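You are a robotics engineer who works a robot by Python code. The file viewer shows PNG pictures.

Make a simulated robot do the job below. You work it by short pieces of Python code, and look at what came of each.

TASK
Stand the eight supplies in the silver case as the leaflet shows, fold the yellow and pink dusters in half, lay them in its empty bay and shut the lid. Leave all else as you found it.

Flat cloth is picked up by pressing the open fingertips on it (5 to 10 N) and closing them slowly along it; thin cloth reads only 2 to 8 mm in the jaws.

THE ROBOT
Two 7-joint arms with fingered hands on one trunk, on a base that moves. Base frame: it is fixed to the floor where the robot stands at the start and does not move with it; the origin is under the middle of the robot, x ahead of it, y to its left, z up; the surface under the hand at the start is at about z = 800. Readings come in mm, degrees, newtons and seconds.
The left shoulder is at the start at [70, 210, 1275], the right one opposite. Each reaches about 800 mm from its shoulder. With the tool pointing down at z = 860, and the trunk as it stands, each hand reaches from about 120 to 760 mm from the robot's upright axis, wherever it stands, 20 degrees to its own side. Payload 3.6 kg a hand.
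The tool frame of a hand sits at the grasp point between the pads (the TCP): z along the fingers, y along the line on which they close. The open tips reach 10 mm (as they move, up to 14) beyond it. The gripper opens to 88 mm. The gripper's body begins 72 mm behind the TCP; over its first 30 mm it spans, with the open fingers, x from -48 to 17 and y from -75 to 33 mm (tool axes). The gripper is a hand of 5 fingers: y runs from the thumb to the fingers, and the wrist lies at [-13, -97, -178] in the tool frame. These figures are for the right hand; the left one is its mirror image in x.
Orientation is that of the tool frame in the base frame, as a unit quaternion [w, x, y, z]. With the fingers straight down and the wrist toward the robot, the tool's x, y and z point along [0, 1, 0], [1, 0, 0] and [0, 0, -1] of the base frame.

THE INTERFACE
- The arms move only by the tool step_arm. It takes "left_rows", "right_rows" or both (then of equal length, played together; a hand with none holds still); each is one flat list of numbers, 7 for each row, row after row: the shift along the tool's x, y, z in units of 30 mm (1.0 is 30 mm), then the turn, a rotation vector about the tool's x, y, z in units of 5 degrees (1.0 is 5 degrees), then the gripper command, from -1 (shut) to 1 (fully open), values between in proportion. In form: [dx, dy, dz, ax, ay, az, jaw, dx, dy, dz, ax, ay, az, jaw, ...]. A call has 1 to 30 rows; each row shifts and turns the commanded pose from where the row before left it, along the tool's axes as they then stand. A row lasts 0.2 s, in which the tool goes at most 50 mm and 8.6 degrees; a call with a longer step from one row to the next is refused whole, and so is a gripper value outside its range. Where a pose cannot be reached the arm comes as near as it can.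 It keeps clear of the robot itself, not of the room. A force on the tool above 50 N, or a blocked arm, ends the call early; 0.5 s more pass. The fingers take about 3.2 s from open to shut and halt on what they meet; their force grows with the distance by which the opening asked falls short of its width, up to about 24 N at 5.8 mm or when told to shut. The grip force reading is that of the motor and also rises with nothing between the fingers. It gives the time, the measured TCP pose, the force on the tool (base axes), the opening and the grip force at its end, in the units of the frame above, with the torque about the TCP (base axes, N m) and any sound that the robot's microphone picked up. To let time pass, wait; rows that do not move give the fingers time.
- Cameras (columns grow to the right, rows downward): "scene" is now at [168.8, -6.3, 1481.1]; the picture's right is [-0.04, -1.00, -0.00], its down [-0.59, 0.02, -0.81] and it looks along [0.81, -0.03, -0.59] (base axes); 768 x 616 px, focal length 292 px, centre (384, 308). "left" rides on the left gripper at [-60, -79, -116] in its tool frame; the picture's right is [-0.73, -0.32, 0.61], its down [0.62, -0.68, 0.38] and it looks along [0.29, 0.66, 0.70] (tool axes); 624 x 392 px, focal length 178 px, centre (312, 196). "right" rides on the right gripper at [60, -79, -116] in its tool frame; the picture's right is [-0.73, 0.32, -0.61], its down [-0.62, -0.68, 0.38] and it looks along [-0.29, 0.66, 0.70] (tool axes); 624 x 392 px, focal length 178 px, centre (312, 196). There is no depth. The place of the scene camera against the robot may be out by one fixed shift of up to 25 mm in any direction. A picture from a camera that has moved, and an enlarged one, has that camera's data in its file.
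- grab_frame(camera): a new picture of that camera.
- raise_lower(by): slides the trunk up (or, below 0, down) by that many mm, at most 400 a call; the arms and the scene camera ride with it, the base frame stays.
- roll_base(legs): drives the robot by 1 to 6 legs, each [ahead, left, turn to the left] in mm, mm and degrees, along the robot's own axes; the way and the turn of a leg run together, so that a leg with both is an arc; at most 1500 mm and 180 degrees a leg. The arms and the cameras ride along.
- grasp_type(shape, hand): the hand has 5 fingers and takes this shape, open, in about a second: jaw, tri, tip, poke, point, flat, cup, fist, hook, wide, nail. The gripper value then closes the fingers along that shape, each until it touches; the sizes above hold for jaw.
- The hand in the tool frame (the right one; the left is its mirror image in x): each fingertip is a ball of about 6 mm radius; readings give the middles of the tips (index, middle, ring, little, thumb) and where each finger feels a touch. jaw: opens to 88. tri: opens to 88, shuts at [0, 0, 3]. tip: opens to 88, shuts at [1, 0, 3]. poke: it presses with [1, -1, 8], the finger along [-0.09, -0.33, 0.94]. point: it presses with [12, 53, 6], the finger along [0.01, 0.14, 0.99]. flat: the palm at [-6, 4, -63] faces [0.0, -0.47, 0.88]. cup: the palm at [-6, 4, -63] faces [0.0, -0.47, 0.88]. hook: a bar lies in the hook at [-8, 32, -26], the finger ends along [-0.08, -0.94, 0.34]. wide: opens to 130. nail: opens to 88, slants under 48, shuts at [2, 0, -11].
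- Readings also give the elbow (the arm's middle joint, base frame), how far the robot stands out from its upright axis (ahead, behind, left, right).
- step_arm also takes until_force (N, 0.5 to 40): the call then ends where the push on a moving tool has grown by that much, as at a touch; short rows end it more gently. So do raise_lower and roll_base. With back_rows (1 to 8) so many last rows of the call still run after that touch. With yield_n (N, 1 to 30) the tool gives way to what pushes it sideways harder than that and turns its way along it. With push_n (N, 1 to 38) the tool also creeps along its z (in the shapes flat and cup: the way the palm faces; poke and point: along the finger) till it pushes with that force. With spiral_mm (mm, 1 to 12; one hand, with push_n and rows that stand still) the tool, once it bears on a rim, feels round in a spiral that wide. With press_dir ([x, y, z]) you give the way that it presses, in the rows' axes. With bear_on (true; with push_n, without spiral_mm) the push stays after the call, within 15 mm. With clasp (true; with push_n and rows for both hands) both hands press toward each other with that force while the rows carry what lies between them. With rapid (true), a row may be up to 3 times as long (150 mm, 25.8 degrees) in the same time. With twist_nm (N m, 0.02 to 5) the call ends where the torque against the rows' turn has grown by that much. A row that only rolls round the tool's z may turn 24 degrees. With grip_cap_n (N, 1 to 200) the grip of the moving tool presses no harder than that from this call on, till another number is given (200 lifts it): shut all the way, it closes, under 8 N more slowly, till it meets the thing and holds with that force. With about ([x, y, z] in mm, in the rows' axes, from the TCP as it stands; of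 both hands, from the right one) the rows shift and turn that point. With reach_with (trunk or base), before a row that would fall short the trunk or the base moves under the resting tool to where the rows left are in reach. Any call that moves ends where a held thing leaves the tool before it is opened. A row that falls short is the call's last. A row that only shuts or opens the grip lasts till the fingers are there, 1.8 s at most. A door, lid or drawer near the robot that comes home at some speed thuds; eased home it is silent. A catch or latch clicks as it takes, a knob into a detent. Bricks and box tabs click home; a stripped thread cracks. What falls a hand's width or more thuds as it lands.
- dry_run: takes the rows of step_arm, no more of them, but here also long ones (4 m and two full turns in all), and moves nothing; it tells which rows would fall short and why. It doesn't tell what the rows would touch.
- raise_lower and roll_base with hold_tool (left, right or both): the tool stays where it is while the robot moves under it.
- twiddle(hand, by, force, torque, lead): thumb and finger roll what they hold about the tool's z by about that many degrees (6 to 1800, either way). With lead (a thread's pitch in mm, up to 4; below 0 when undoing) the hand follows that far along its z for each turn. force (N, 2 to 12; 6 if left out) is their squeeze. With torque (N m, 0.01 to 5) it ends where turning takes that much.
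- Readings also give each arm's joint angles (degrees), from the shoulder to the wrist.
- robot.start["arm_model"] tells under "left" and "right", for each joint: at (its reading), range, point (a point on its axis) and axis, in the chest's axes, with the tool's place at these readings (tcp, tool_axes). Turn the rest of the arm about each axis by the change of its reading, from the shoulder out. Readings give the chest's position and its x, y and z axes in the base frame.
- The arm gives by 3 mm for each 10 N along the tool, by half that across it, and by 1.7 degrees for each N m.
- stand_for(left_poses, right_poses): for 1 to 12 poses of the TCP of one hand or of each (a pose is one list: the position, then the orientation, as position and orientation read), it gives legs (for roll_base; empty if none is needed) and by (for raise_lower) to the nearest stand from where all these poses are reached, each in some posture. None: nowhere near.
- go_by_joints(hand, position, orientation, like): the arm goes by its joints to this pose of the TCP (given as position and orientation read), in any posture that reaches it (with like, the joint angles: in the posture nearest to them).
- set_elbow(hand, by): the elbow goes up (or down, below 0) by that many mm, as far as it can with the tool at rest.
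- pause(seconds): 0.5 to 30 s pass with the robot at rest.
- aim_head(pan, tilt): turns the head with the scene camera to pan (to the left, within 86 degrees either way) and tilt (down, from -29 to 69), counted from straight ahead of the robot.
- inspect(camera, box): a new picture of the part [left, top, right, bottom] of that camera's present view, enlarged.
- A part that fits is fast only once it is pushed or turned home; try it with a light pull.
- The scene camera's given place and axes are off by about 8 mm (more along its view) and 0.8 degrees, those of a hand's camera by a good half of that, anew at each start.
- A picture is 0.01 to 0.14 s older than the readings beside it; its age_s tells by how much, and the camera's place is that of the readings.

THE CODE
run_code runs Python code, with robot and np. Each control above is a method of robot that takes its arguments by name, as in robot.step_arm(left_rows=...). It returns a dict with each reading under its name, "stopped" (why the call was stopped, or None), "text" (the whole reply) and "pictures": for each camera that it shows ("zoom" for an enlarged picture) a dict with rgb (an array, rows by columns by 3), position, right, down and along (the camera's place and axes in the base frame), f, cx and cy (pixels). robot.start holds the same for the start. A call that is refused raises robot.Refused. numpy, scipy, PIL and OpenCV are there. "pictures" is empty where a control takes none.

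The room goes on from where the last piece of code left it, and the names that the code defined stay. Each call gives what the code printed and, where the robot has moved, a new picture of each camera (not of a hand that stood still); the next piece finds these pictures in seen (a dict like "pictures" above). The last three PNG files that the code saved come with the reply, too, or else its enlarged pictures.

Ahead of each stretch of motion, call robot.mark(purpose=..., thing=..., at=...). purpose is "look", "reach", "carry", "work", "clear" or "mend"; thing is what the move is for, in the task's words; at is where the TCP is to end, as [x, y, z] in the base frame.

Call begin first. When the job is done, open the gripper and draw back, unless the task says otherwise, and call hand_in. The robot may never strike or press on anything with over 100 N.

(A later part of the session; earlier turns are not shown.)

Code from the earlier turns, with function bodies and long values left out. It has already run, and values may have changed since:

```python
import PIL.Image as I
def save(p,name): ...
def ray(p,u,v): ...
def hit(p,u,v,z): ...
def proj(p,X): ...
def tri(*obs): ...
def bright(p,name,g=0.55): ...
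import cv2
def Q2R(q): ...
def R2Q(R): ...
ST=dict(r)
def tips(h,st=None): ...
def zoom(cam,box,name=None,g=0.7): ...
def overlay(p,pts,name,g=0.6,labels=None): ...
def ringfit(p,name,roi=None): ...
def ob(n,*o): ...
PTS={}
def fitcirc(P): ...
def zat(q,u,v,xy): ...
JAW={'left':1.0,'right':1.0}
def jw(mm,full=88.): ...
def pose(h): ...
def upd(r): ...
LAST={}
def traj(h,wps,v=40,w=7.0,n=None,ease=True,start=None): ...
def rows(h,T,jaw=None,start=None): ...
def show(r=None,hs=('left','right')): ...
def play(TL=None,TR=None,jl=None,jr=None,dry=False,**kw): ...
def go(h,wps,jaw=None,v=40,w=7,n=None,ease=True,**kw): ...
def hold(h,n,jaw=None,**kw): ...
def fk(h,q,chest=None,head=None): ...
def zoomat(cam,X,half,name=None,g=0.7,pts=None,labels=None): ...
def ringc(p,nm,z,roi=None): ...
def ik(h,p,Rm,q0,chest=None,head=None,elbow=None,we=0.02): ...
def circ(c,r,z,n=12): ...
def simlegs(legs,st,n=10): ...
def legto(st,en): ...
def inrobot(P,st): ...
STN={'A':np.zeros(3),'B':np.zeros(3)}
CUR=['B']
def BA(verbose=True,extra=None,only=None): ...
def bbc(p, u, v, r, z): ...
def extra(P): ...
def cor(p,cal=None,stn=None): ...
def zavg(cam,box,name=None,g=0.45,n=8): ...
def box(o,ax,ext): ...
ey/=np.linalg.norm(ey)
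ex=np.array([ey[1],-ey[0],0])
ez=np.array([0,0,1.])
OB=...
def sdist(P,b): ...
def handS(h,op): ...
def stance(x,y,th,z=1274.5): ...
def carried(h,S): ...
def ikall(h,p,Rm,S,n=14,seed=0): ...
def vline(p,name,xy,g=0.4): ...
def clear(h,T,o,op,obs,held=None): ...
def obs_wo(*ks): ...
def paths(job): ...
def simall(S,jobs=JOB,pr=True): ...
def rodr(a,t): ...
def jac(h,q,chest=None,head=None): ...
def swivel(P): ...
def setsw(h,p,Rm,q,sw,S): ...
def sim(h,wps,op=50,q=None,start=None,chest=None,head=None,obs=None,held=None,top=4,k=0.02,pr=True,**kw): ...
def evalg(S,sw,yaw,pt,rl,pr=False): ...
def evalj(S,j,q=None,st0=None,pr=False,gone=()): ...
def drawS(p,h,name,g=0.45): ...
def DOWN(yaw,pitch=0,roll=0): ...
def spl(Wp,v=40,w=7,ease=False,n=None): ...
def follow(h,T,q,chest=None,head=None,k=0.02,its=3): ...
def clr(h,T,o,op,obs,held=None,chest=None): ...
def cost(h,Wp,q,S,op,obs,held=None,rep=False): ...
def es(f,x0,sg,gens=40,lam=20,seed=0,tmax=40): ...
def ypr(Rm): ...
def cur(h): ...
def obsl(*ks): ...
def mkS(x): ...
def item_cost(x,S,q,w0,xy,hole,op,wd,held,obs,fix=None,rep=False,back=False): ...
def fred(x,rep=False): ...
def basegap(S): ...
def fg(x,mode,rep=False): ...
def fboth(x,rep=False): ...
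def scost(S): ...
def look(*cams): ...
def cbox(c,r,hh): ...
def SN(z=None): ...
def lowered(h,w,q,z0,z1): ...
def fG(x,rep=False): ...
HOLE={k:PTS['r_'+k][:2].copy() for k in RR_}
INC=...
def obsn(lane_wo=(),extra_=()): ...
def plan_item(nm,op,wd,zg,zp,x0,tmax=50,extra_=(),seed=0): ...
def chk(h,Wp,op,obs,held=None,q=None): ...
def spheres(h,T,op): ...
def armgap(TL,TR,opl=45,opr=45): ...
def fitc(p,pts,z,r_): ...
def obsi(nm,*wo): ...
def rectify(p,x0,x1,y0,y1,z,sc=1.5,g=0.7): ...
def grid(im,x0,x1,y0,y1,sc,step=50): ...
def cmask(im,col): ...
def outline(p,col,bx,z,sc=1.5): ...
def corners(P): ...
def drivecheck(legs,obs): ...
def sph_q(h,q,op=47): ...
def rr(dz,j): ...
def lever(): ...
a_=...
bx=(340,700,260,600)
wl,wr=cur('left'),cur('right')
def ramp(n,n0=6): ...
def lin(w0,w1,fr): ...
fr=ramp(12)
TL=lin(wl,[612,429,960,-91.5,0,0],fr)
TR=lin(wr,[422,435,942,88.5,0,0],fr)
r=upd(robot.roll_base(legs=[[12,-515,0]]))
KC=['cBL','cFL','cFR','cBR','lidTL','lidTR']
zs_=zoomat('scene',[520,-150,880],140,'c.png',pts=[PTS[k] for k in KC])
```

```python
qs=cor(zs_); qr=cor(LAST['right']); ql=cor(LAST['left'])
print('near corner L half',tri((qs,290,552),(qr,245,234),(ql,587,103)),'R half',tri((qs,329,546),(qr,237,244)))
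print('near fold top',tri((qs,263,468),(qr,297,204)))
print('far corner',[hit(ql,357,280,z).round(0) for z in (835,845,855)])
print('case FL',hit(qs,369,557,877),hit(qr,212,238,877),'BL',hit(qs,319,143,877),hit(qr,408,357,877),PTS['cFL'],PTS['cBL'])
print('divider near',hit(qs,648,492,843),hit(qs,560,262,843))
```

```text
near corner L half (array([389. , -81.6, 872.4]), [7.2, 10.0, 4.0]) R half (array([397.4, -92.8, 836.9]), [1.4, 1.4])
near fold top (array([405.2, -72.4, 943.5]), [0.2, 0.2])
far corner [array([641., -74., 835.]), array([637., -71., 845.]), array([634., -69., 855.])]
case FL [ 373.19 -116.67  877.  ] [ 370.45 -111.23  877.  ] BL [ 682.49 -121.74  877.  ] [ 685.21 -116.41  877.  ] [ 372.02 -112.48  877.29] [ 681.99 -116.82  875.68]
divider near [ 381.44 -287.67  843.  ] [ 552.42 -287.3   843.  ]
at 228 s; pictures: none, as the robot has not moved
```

```python
WL=[cur('left'),[613,-160,936,-91.5,0,0],[612.5,-215,895,-91.5,0,0],[612,-238,856,-91.5,0,0],[612,-243,829,-91.5,0,0]]
WR=[cur('right'),[424,-151,922,88.5,0,0],[423,-203,888,88.5,0,0],[422.5,-225,852,88.5,0,0],[422.5,-231,827,88.5,0,0]]
oB={k:OB[k] for k in ['lid','wallL','wallF','wallB','leaf']}; oB.update(INC); oB['orange']=cbox(HOLE['orange'],17,66); oB['divider']=box([372,-291,800],[ex,ey,ez],[303,5,43])
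def handS(h,op):
    t=op/2+6
    S=[('tip',7,t,3,7),('tip',-7,t,3,7),('knk',7,t+13,-21,11),('knk',-7,t+13,-21,11),('fing',5,t/2+18,-50,13),('fing',-10,t/2+18,-50,13),('mcp',0,13,-80,20),('mcp',-30,13,-80,20),('curl',-30,5,-55,18),('palm',-15,-25,-100,33),('palm',-13,-55,-125,38),('flange',-13,-75,-150,45),('wrist',-13,-97,-178,55),('thumb',0,-t/2-18,-55,20),('thumb',0,-t-5,-15,11),('tip',0,-t,3,8),('cam',60,-79,-116,23),('camarm',35,-85,-140,15)]
    if ST[h+'_shape']=='jaw': S+=[('ring',-23,t,0,7),('ring',-23,t+13,-23,10),('little',-36,t,-12,7),('little',-38,t+10,-32,10)]
    A=np.array([x[1:] for x in S],float)
    if h=='left': A[:,0]*=-1
    return [x[0] for x in S],A
chk('left',WL,26,oB); chk('right',WR,26,oB)
TL=spl(WL,v=14,ease=True); TR=spl(WR,ease=True,n=len(TL)); print(len(TL),np.array([np.linalg.norm(a[0]-b[0]) for a,b in zip(TL,TR)]).round(0))
r=play(TL,TR,dry=True)
if 'every row' in r['text']:
    r=play(TL,TR); show(r)
    zs_=zoomat('scene',[520,-200,830],110,'a.png')
```

```text
n 6 err 2 jm [83. 20. 51. 44. 95. 25. 35.] dq 8 q [ 74.  -3. -96.  46. -69.  49. 127.] el [ 434.   60. 1083.] 
       [(6, 'divider', 'knk', 5), (15, 'wallB', 'little', 5), (22, 'lid', 'curl', 5), (24, 'green', 'knk', 5), (43, 'red', 'knk', 5)]
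   n 5 err 0 jm [ 68.  64.  25.  16.  68.  47. 134.] dq 9 q [  88.   57. -122.  122.   95.  -29.  -38.] el [ 314. -554. 1149.] 
       [(21, 'divider', 'thumb', 4), (28, 'wallF', 'thumb', 4), (38, 'wallL', 'tip', 1), (42, 'black', 'thumb', 4), (55, 'white', 'thumb', 4)]
18 [190. 190. 190. 190. 190. 190. 190. 190. 190. 190. 190. 190. 190. 190.
 190. 190. 190. 190.]
18 every row is in reach
left fingertips at the last pose, as now bent (base frame): [[607.0, -248.0, 826.0], [620.0, -249.0, 826.0], [635.0, -244.0, 829.0], [648.0, -245.0, 839.0], [613.0, -241.0, 829.0]]
right fingertips at the last pose, as now bent (base frame): [[421.0, -219.0, 824.0], [431.0, -220.0, 824.0], [445.0, -226.0, 826.0], [457.0, -224.0, 837.0], [423.0, -230.0, 827.0]]
left [ 612.  -242.4  829.4] yaw -91.7 z [-0. -0. -1.] F [-0.9, -0.3, 1.0] w 1.8 g 24.0 el [433.0, 64.0, 1084.0] q [73.9, -3.3, -95.1, 46.5, -69.3, 49.3, 127.0]
right [ 422.3 -230.1  827.3] yaw 88.7 z [ 0. -0. -1.] F [0.6, 0.1, 2.4] w 6.1 g 24.1 el [313.0, -551.0, 1154.0] q [89.8, 56.7, -124.0, 122.1, 94.4, -28.6, -37.9]
  > left joints allow a turn about the tool's z of: [10.0, -20.0]
  > right joints allow a turn about the tool's z of: [0.0, -190.0]
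at 235 s; pictures: scene, right, left, a.png
```

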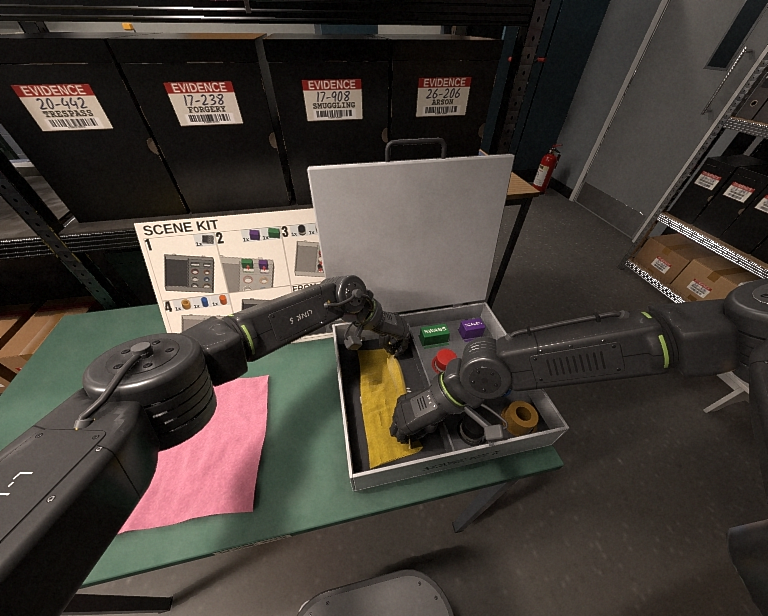

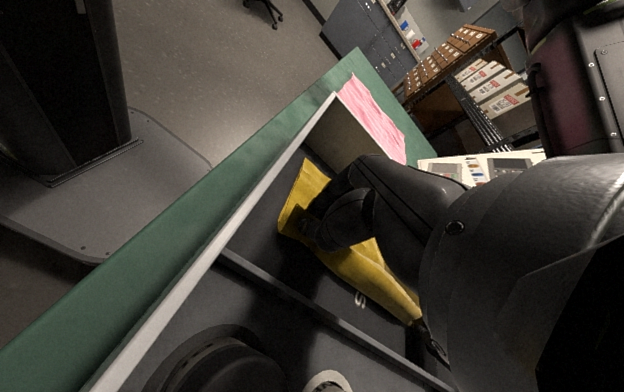

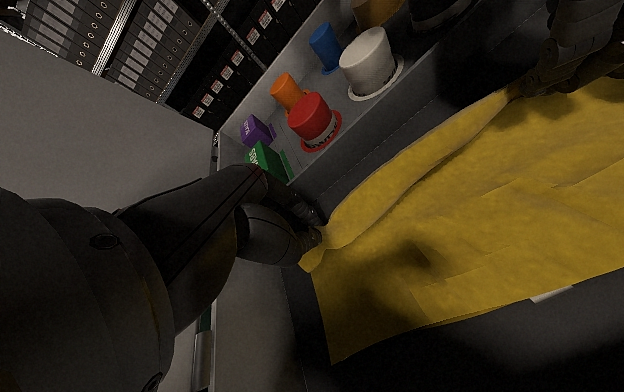

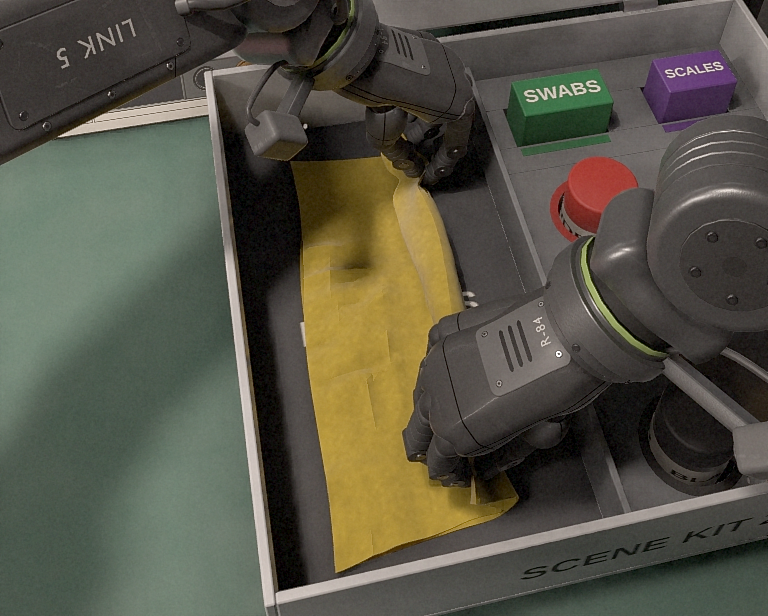

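```python
robot.mark(purpose='clear',thing='yellow duster',at=[605,-200,935])
wl,wr=cur('left'),cur('right')
r=play([pose('left')]*1,[pose('right')]*1,jl=jw(24),jr=jw(28)); show(r)
TL=spl([cur('left'),[wl[0],wl[1]-2,870,-91.5,0,0],[605,-215,925,-91,0,0]],v=20,ease=True); TR=spl([cur('right'),[wr[0],wr[1]-6,872,88.5,0,0],[422,-215,925,88,0,0]],ease=True,n=len(TL))
r=play(TL,TR); show(r)
zs_=zoomat('scene',[520,-200,830],110,'a.png')
look('scene','left','right'); bx=(350,700,-320,-90)
I.fromarray(np.hstack([grid(rectify(LAST[c],*bx,812,sc=1.6,g=.6),*bx,1.6) for c in ('scene','left','right')])).save('b.png')
```

```text
left [ 612.1 -242.1  829.2] yaw -91.7 z [-0. -0. -1.] F [-0.3, -0.2, 0.2] w 24.2 g 0.0 el [433.0, 64.0, 1084.0] q [73.9, -3.2, -95.2, 46.7, -69.3, 49.2, 127.1]
right [ 422.2 -229.1  827.5] yaw 88.7 z [ 0. -0. -1.] F [0.0, 0.0, 0.5] w 29.2 g 0.1 el [314.0, -550.0, 1154.0] q [89.8, 56.5, -124.0, 122.2, 94.0, -28.5, -37.3]
  > left_mean force: [-0.62, -0.3, 0.42]
  > right_mean force: [0.13, 0.13, 1.09]
  > left joints allow a turn about the tool's z of: [10.0, -20.0]
  > right joints allow a turn about the tool's z of: [0.0, -190.0]
left [ 605.  -215.2  925.2] yaw -90.7 z [ 0. -0. -1.] F [0.5, -0.3, -0.2] w 24.2 g 0.1 el [449.0, 121.0, 1142.0] q [85.2, 7.5, -95.1, 66.5, -69.8, 51.7, 141.1]
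right [ 422.3 -215.3  925.1] yaw 87.6 z [-0.01  0.   -1.  ] F [-0.5, -0.9, 0.2] w 29.2 g 0.1 el [301.0, -559.0, 1194.0] q [102.0, 59.7, -118.0, 130.2, 101.6, -38.7, -29.9]
  > left joints allow a turn about the tool's z of: [30.0, -20.0]
  > right joints allow a turn about the tool's z of: [40.0, -170.0]
at 238 s; pictures: scene, right, left, a.png, b.png
```

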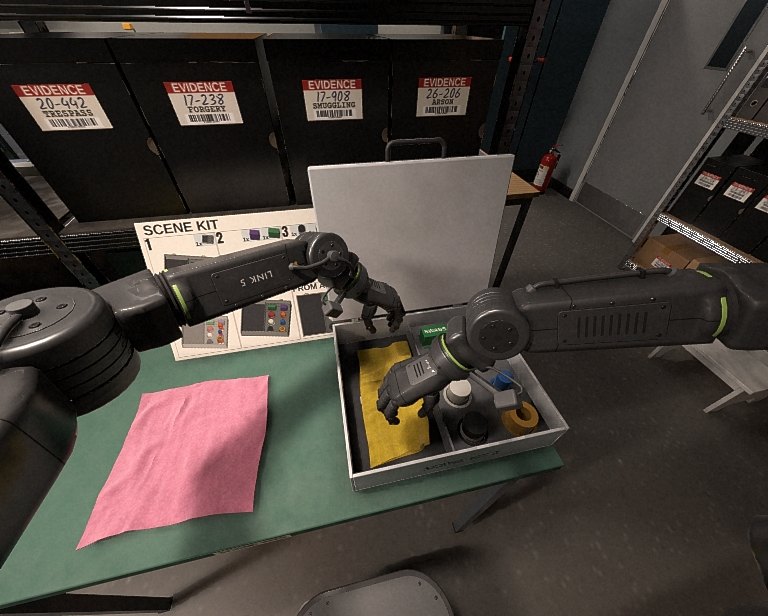

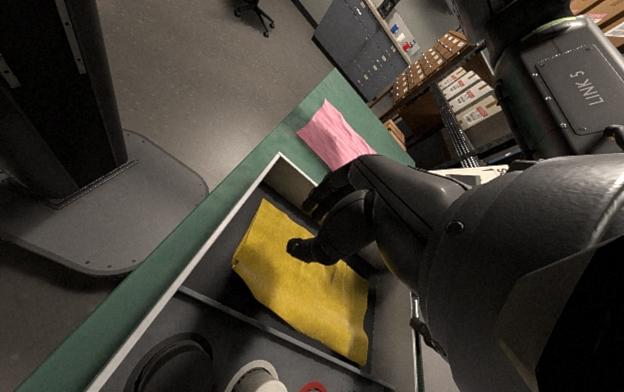

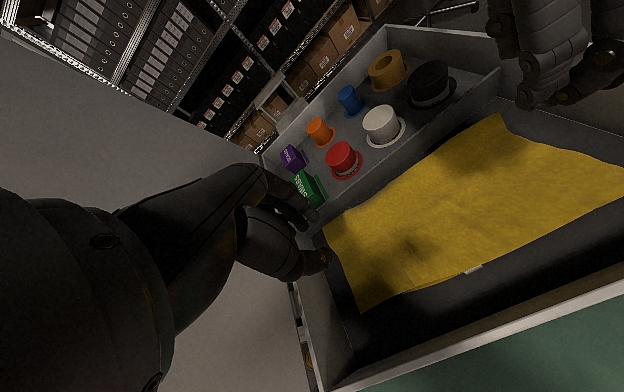

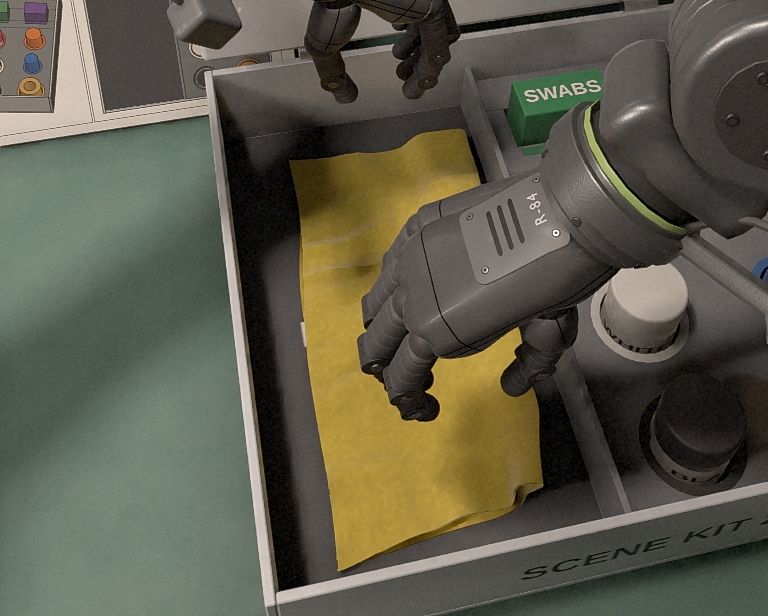

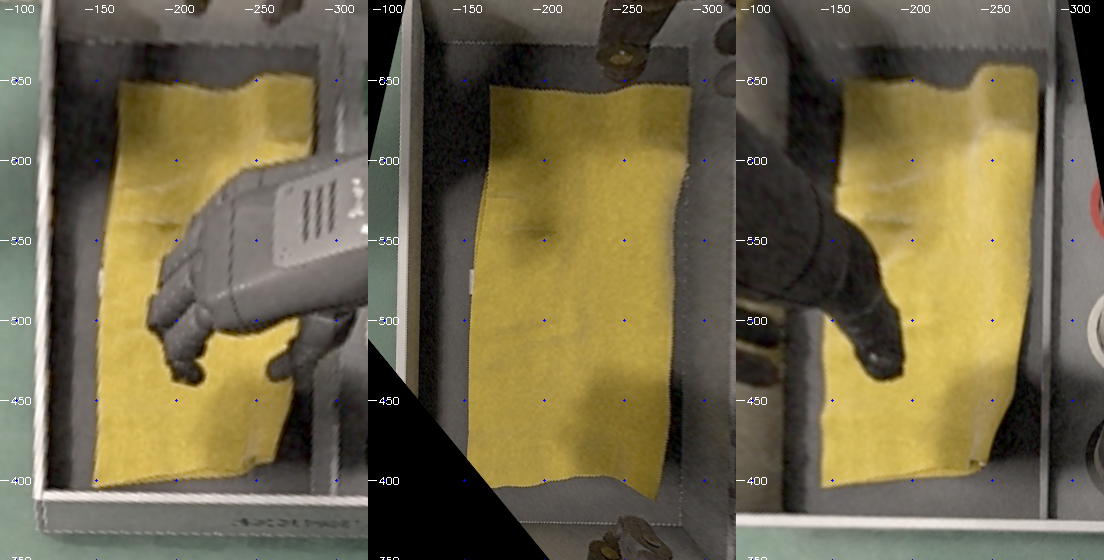

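```python
bx=(340,690,0,330)
zPk=zoom('scene',[60,360,300,560]); im=grid(rectify(zPk,*bx,803,sc=2),*bx,2); I.fromarray(im).save('a.png')
P,A_=outline(zPk,'pink',bx,803); C4=corners(P); print(C4.round(0))
def ymid(P,x): m=np.abs(P[:,0]-x)<4; return (P[m,1].max()+P[m,1].min())/2,P[m,1].max()-P[m,1].min()
def xend(P,y): m=np.abs(P[:,1]-y)<6; return P[m,0].min(),P[m,0].max()
print(ymid(P,418),ymid(P,608),xend(P,168))
PN=np.array([418,ymid(P,418)[0]]); PF=np.array([609,ymid(P,608)[0]]); HD=np.degrees(np.arctan2(PF[1]-PN[1],PF[0]-PN[0])); print(PN,PF,HD)
WL=[cur('left'),[606,-60,925,-91,0,0],[PF[0],PF[1]-20,880,-90+HD,0,0],[*PF,816,-90+HD,0.2,0]]
WR=[cur('right'),[420,-55,925,88,0,0],[PN[0],PN[1]-20,880,90+HD,0,0],[*PN,816,90+HD,0,0]]
q=chk('left',WL,72,oB); chk('left',[WL[-1],[*PF,955,-92,0,0],[612,-90,955,-91.5,0,0],[612,-243,835,-91.5,0,0]],0,oB,q=q)
q=chk('right',WR,72,oB); chk('right',[WR[-1],[*PN,945,88,0,0],[422,-90,945,88.5,0,0],[422,-231,835,88.5,0,0]],0,oB,q=q)
TL=spl(WL,ease=True); TR=spl(WR,ease=True,n=len(TL)); print(armgap(TL,TR,72,72)); r=play(TL,TR,dry=True)
```

```text
[[642. 286.]
 [631.  35.]
 [378.  45.]
 [386. 293.]]
(np.float64(167.33333333333334), np.float64(246.66666666666669)) (np.float64(159.0), np.float64(248.66666666666663)) (np.float64(387.3333333333333), np.float64(644.0))
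[418.   167.33] [609. 159.] -2.4982314707836037
   n 11 err 2 jm [85. 37. 52. 60. 95. 15. 32.] dq 7 q [ 70.  49. -91.  66. -56.  64.  92.] el [ 359.  324. 1094.] 
       [(39, 'wallL', 'tip', 0), (45, 'lid', 'little', 0), (61, 'wallB', 'ring', 0), (69, 'leaf', 'little', 10), (100, 'divider', 'tip', 0)]
   n 15 err 2 jm [82. 19. 50. 44. 96.  9. 36.] dq 10 q [ 75.  -4. -96.  46. -68.  49. 127.] el [ 435.   61. 1088.] 
       [(15, 'wallB', 'little', 14), (21, 'divider', 'knk', 14), (23, 'lid', 'curl', 14), (37, 'green', 'knk', 14), (48, 'wallL', 'tip', 11)]
   n 11 err 0 jm [ 69.   7.  30.  14.  68.  45. 152.] dq 11 q [  78.  -16. -112.   76.   76.  -32.   11.] el [ 415. -202. 1102.] 
       [(39, 'wallL', 'tip', 3), (53, 'wallF', 'tip', 0), (97, 'divider', 'tip', 0), (100, 'self', 'upper', 0), (108, 'black', 'tip', 0)]
   n 15 err 2 jm [ 76.   9.  35.  16.  71.  38. 134.] dq 8 q [  81.   60. -112.  122.   93.  -35.  -38.] el [ 298. -560. 1132.] 
       [(29, 'wallF', 'thumb', 14), (35, 'divider', 'thumb', 14), (41, 'wallL', 'tip', 11), (50, 'black', 'thumb', 14), (63, 'white', 'thumb', 14)]
[78. 78. 78. 79. 79. 80. 81. 82. 83. 83. 83. 83. 83.]
13 every row is in reach
left fingertips at the last pose, as now bent (base frame): [[603.0, 142.0, 812.0], [617.0, 141.0, 813.0], [631.0, 141.0, 816.0], [644.0, 138.0, 826.0], [610.0, 179.0, 814.0]]
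right fingertips at the last pose, as now bent (base frame): [[413.0, 188.0, 812.0], [427.0, 187.0, 812.0], [441.0, 186.0, 815.0], [454.0, 188.0, 825.0], [416.0, 146.0, 813.0]]
at 238 s; pictures: scene, a.png
```

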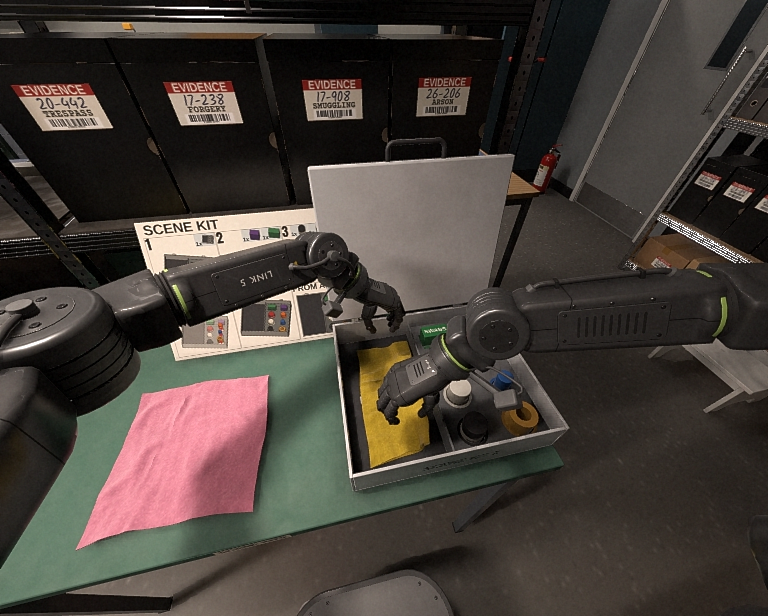

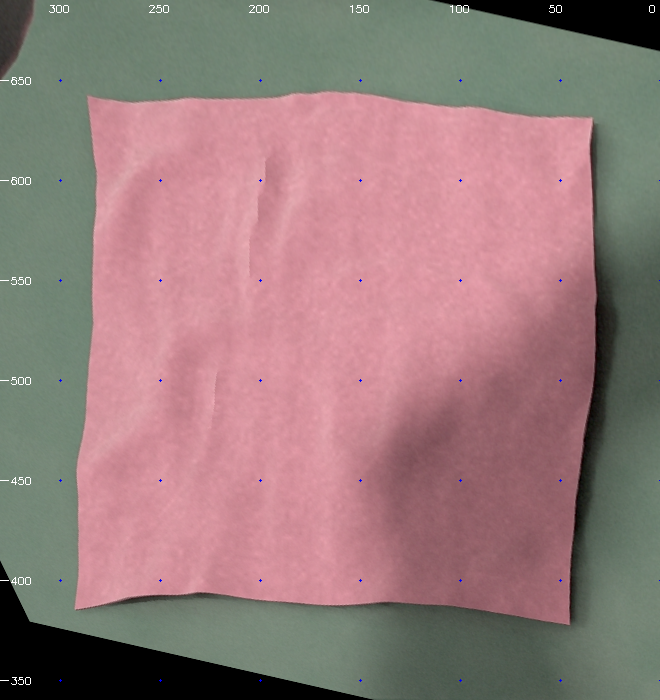

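```python
PN=np.array([415,169.5]); PF=np.array([611,161.]); 
WL=[cur('left'),[606,-60,925,-91,0,0],[PF[0],PF[1]-15,875,-90+HD,0,0],[*PF,819,-90+HD,0.2,0]]
WR=[cur('right'),[420,-55,925,88,0,0],[PN[0],PN[1]-15,875,90+HD,0,0],[*PN,819,90+HD,0,0]]
TL=spl(WL,ease=True); TR=spl(WR,ease=True,n=len(TL))
robot.mark(purpose='reach',thing='pink duster',at=[611,161,810])
r=play(TL,TR,jl=jw(72),jr=jw(72)); show(r)
r2=upd(robot.grab_frame(camera='left'))
B0={h:(np.array(ST[h+'_contact_force']),np.array(ST[h+'_ft_torque'])) for h in ('left','right')}; print(B0)
look('scene','left','right'); bx=(340,690,0,330); ims=[]
for c in ('left','right'):
    im=grid(rectify(LAST[c],*bx,803,sc=1.7,g=.6),*bx,1.7)
    for h in ('left','right'): p_=pose(h)[0]; cv2.drawMarker(im,(int((bx[3]-p_[1])*1.7),int((bx[1]-p_[0])*1.7)),(255,0,0),0,12,1)
    ims.append(im)
I.fromarray(np.hstack(ims)).save('a.png')
```

```text
left [611.3 161.4 818.9] yaw -92.4 z [-0. -0. -1.] F [-0.1, -0.5, 0.3] w 73.3 g 0.0 el [358.0, 325.0, 1095.0] q [70.2, 49.0, -89.8, 66.7, -56.8, 64.5, 92.4]
right [414.3 169.4 817.2] yaw 87.8 z [ 0.01 -0.   -1.  ] F [-0.1, 0.2, 1.1] w 71.1 g 0.0 el [393.0, -218.0, 1032.0] q [62.4, -11.8, -94.7, 77.6, 60.9, -48.7, 3.1]
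  > left joints allow a turn about the tool's z of: [20.0, -40.0]
  > right joints allow a turn about the tool's z of: [50.0, -40.0]
{'left': (array([-0.1, -0.5,  0.3]), array([ 0.09, -0.03,  0.01])), 'right': (array([-0.1,  0.2,  1.1]), array([-0.1 , -0.04,  0.02]))}
at 242 s; pictures: scene, right, left, a.png
```

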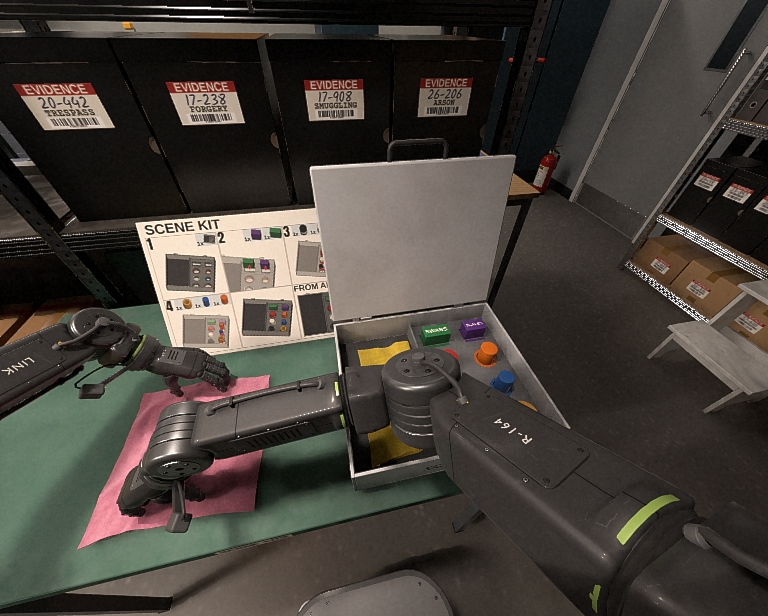

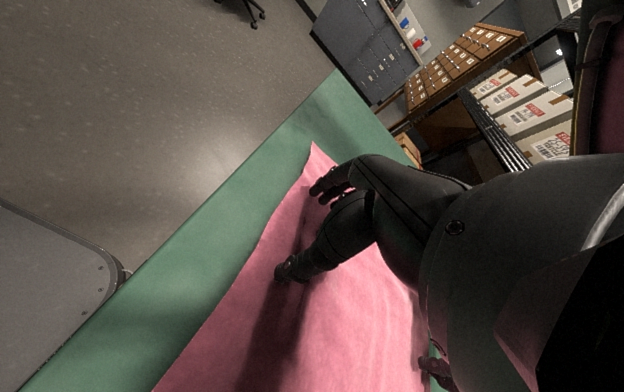

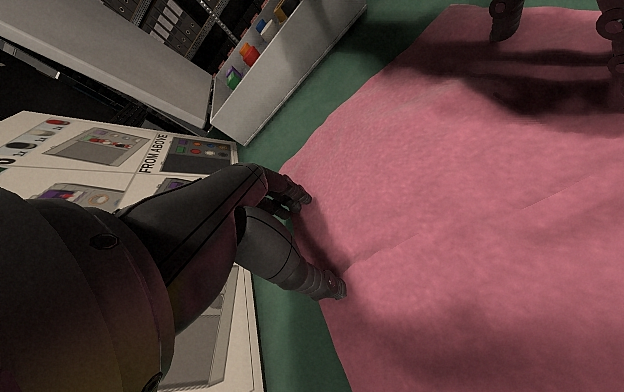

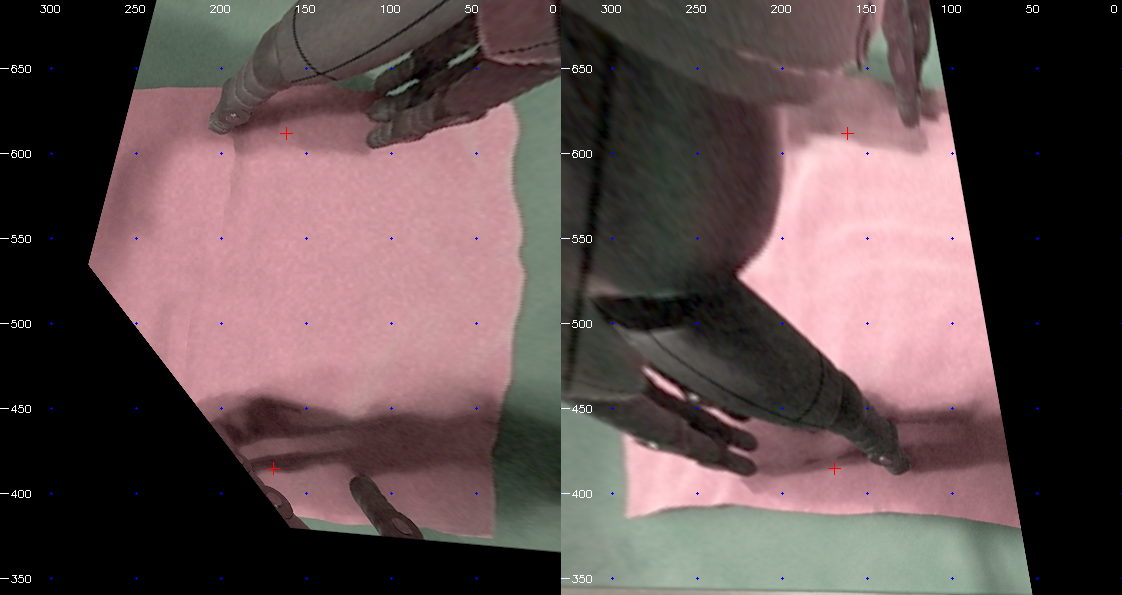

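```python
robot.mark(purpose='work',thing='pink duster (pinch up to fold)',at=[610,159,810])
aL=[-1/30,2.5/30,5/30,0,0,0,jw(72)]+rr(0,jw(72))*6; aR=[0,-2/30,4/30,0,0,0,jw(72)]+rr(0,jw(72))*6
r=upd(robot.step_arm(left_rows=aL,right_rows=aR,push_n=8)); show(r); lever()
```

```text
left [609.9 158.6 809.9] yaw -92.4 z [ 0.   -0.01 -1.  ] F [-0.1, 1.9, 6.7] w 71.4 g 0.1 el [358.0, 322.0, 1090.0] q [68.9, 48.3, -89.6, 65.6, -56.3, 63.7, 91.1]
right [414.3 167.2 810.2] yaw 87.7 z [ 0.01  0.01 -1.  ] F [1.2, -2.5, 9.1] w 71.8 g 0.1 el [391.0, -221.0, 1028.0] q [61.5, -11.4, -95.1, 77.1, 60.3, -47.6, 2.6]
  > left_mean force: [0.13, 1.17, 6.43]
  > right_mean force: [0.72, -0.78, 6.26]
  > left joints allow a turn about the tool's z of: [30.0, -40.0]
  > right joints allow a turn about the tool's z of: [50.0, -30.0]
left F [0.  2.4 6.4] lever x,y -2.0 -48.0 [[-4.9, 41.6, 4.4], [8.2, 42.3, 3.4], [23.0, 41.9, 1.1], [34.7, 39.4, -11.6], [0.5, -42.7, 1.8]] None
right F [ 1.3 -2.7  8. ] lever x,y -0.0 35.0 [[4.9, 42.0, 3.9], [-9.2, 41.7, 3.6], [-23.9, 42.3, 0.4], [-35.8, 43.8, -13.1], [0.1, -43.3, 1.4]] None
at 244 s; pictures: scene, right, left
```

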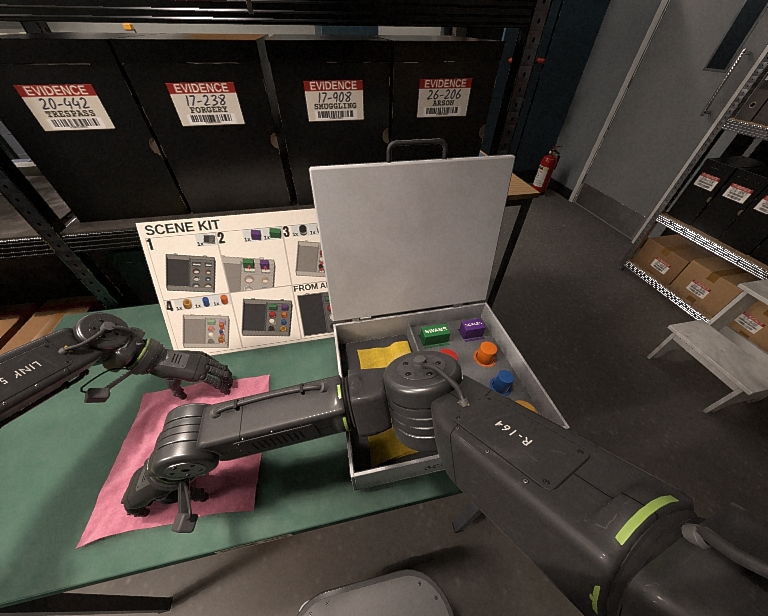

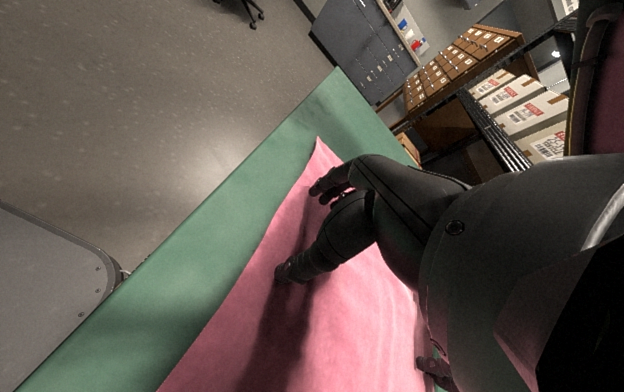

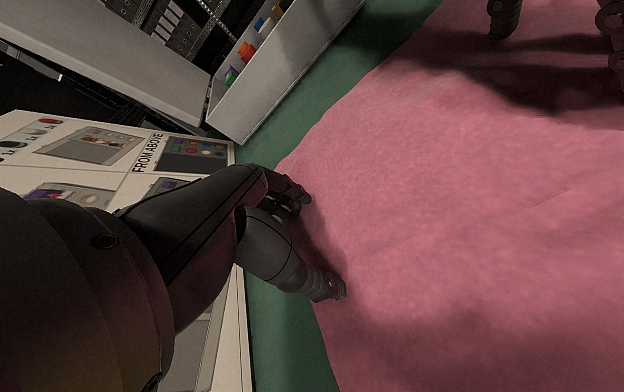

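```python
r=upd(robot.step_arm(left_rows=[0,0,0,-0.22,0,0,jw(72)]+rr(0,jw(72))*3,right_rows=[0,0,0,-0.16,0,0,jw(72)]+rr(0,jw(72))*3,push_n=8)); show(r); lever()
```

```text
left [609.9 159.7 810.5] yaw -92.3 z [ 0.   -0.01 -1.  ] F [-0.5, 3.4, 7.7] w 68.4 g 3.2 el [358.0, 322.0, 1090.0] q [68.9, 48.3, -89.5, 65.5, -56.2, 63.9, 91.0]
right [413.7 167.  810.5] yaw 87.5 z [ 0.    0.01 -1.  ] F [-0.1, -1.4, 7.6] w 66.6 g 1.2 el [391.0, -221.0, 1027.0] q [61.4, -11.2, -95.0, 77.3, 60.5, -47.5, 2.6]
  > left_mean force: [-0.08, 2.77, 8.93]
  > right_mean force: [0.04, -2.43, 8.47]
  > left joints allow a turn about the tool's z of: [20.0, -40.0]
  > right joints allow a turn about the tool's z of: [50.0, -40.0]
left F [-0.4  3.9  7.4] lever x,y 3.0 23.0 [[-5.1, 34.3, 4.8], [8.7, 36.9, 3.4], [22.9, 36.0, -0.3], [35.4, 36.2, -10.8], [0.1, -38.5, 3.3]] None
right F [ 0.  -1.6  6.5] lever x,y -3.0 -6.0 [[5.3, 36.8, 3.9], [-9.4, 35.7, 2.1], [-23.2, 34.4, -0.1], [-35.9, 35.6, -10.7], [-1.1, -38.5, 3.5]] None
at 246 s; pictures: scene, right, left
```

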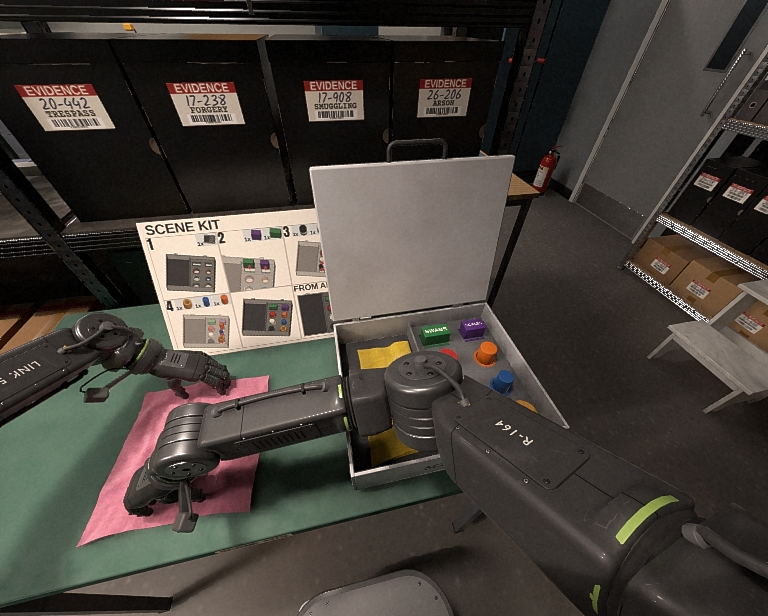

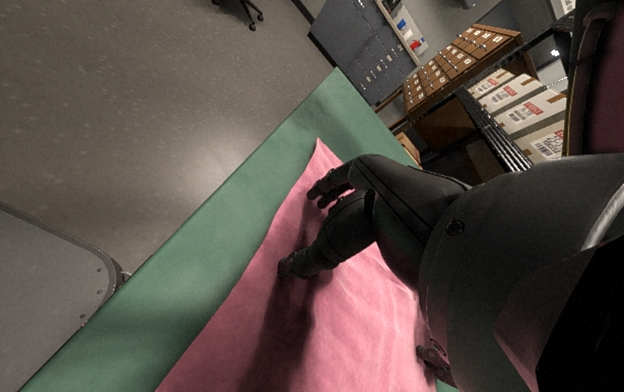

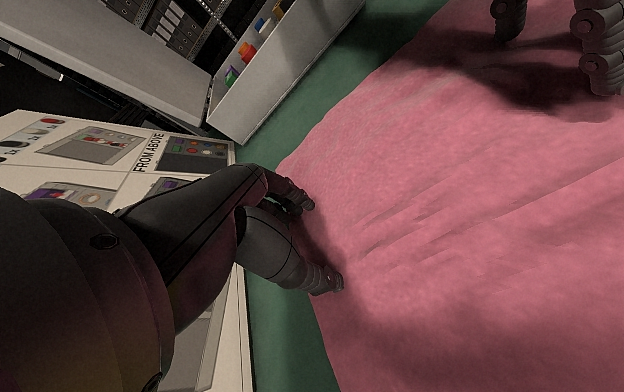

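```python
a_=[]
for o_ in list(np.linspace(63,3,17))+[0,0]: a_+=rr(0,jw(o_))
b_=list(a_); b_[3]=0.05
r=upd(robot.step_arm(left_rows=b_,right_rows=a_,push_n=8)); JAW.update(left=-1,right=-1); show(r); lever()
zl_=zoomat('left',pose('left')[0],80,'a.png',g=.5); zr_=zoomat('right',pose('right')[0],80,'b.png',g=.55)
look('scene'); bx=(340,690,0,330); I.fromarray(grid(rectify(LAST['scene'],*bx,803,sc=2),*bx,2)).save('c.png')
```

```text
STOPPED stopped in row 6 (left hand): the held thing left the tool; the commanded pose is now the measured one
left [610.4 156.6 810.3] yaw -92.5 z [-0.   -0.02 -1.  ] F [-0.9, -1.6, 3.9] w 42.8 g 0.0 el [358.0, 322.0, 1089.0] q [68.8, 48.3, -89.3, 65.7, -56.0, 63.9, 91.0]
right [414.2 167.4 810.1] yaw 87.4 z [ 0.    0.01 -1.  ] F [0.3, -0.1, 0.3] w 19.8 g 9.3 el [391.0, -222.0, 1026.0] q [61.2, -11.0, -94.8, 77.5, 60.3, -47.2, 2.7]
  > left_mean force: [-0.57, -1.95, 6.27]
  > right_mean force: [-0.07, 1.93, 7.16]
  > left joints allow a turn about the tool's z of: [30.0, -40.0]
  > right joints allow a turn about the tool's z of: [50.0, -40.0]
  > stopped in row 6 (left hand): the held thing left the tool; the commanded pose is now the measured one
left F [-0.8 -1.1  3.6] lever x,y 11.0 -11.0 [[-5.7, 30.5, 3.7], [9.0, 29.7, 4.2], [22.9, 27.9, 0.8], [35.6, 30.7, -9.8], [-0.7, -24.8, 2.8]] None
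right F [ 0.4 -0.3 -0.8] lever x,y 88.0 -112.0 [[4.6, 15.0, 2.6], [-9.1, 15.1, 2.5], [-23.0, 14.4, -0.2], [-36.8, 15.9, -9.6], [0.9, -3.1, -1.0]] None
at 249 s; pictures: scene, right, left, a.png, b.png, c.png
```

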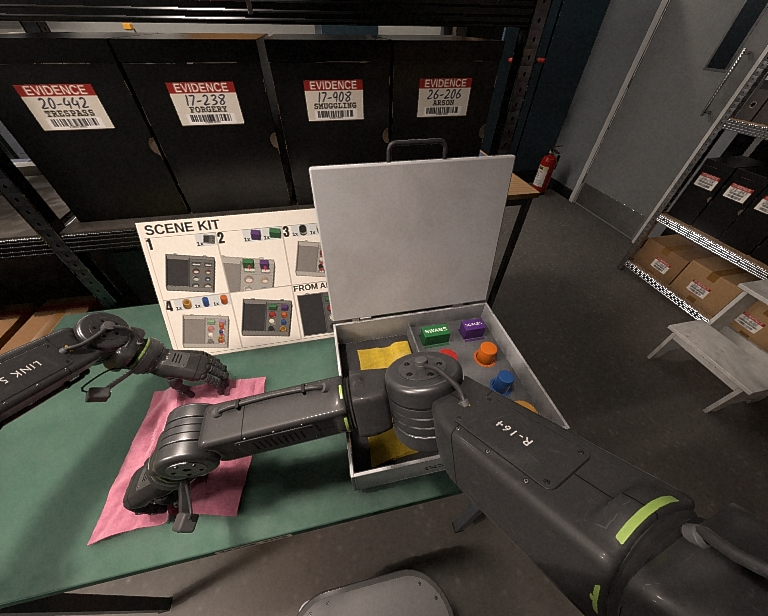

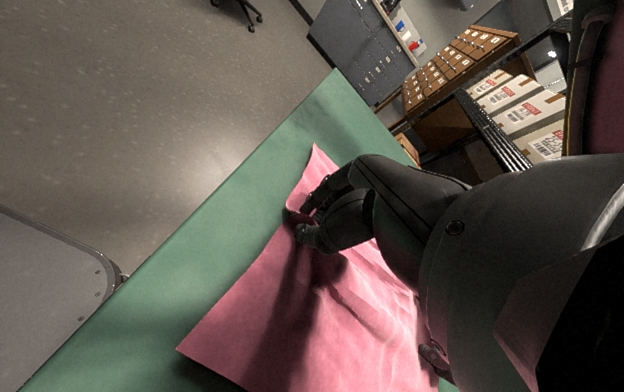

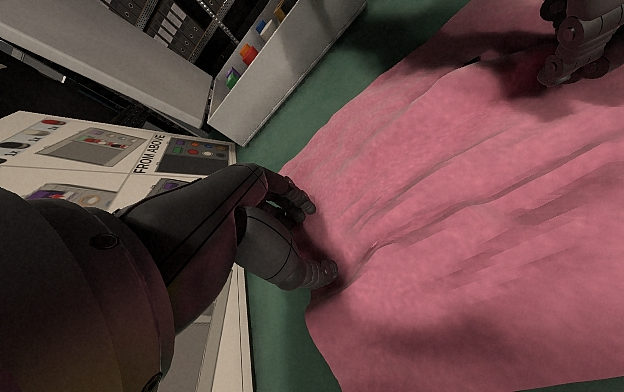

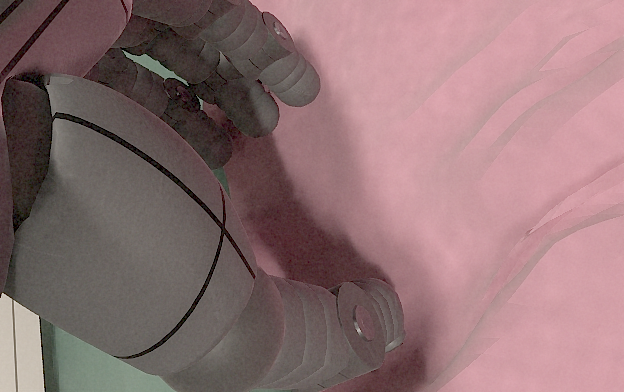

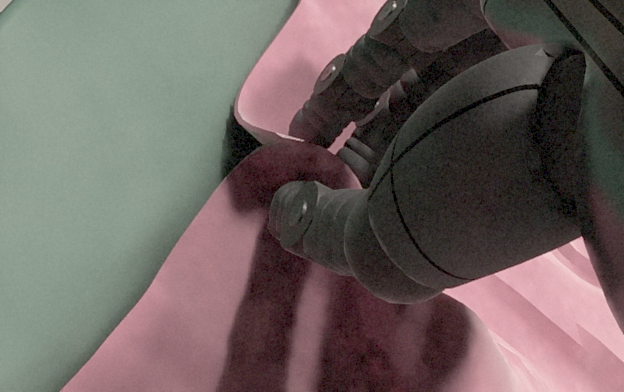

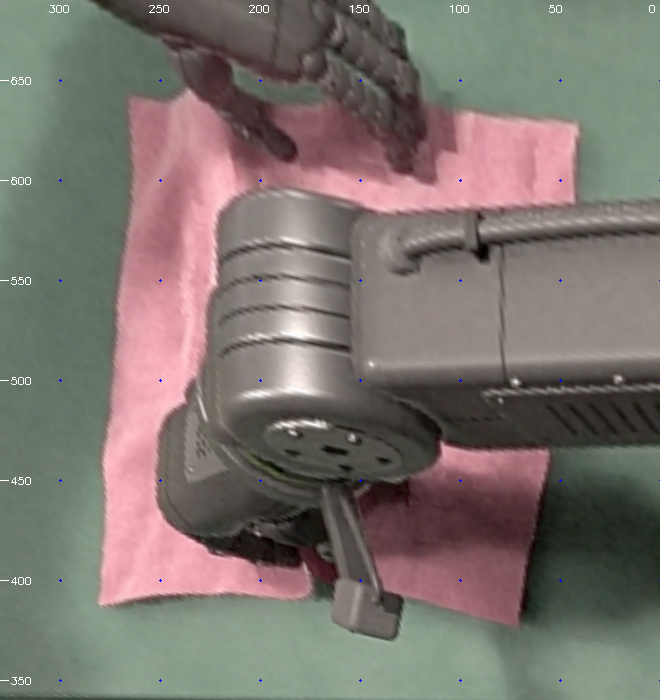

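```python
r=upd(robot.step_arm(right_rows=rr(0,-1)*3,push_n=7)); show(r); lever()
zr_=zoomat('right',pose('right')[0],80,'b.png',g=.55)
look('scene','left'); bx=(340,690,0,330)
ims=[]
for c in ('left','scene'):
    p_=LAST[c] if c=='left' else zoom('scene',[60,340,300,560])
    im=grid(rectify(p_,*bx,803,sc=1.7,g=.6),*bx,1.7)
    for h in ('left','right'): x_=pose(h)[0]; cv2.drawMarker(im,(int((bx[3]-x_[1])*1.7),int((bx[1]-x_[0])*1.7)),(255,0,0),0,12,1)
    ims.append(im)
I.fromarray(np.hstack(ims)).save('a.png')
zs_=zoom('scene',[120,350,280,440],'c.png')
```

```text
left [610.5 156.3 810.5] yaw -92.4 z [-0.   -0.02 -1.  ] F [-0.9, -2.5, 5.2] w 45.4 g 0.1 el [359.0, 321.0, 1089.0] q [68.8, 48.1, -89.3, 65.5, -56.0, 63.9, 91.0]
right [414.7 168.1 810. ] yaw 87.4 z [ 0.    0.02 -1.  ] F [1.7, -1.0, 8.3] w 6.0 g 24.0 el [391.0, -222.0, 1026.0] q [61.1, -11.2, -94.8, 77.1, 60.4, -47.0, 2.4]
  > left_mean force: [-0.8, -2.74, 5.55]
  > right_mean force: [1.32, -0.8, 7.53]
  > right joints allow a turn about the tool's z of: [50.0, -40.0]
left F [-0.8 -2.   4.9] lever x,y 4.0 18.0 [[-5.2, 28.8, 2.8], [8.3, 27.9, 2.4], [22.9, 27.9, 0.8], [35.6, 30.7, -9.8], [-0.2, -29.6, 2.1]] None
right F [ 1.8 -1.2  7.2] lever x,y 3.0 18.0 [[6.2, 11.1, 2.7], [-9.3, 8.9, 3.2], [-23.8, 6.9, 0.6], [-35.7, 8.5, -9.6], [2.3, -2.3, -0.2]] None
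at 251 s; pictures: scene, right, b.png, a.png, c.png
```

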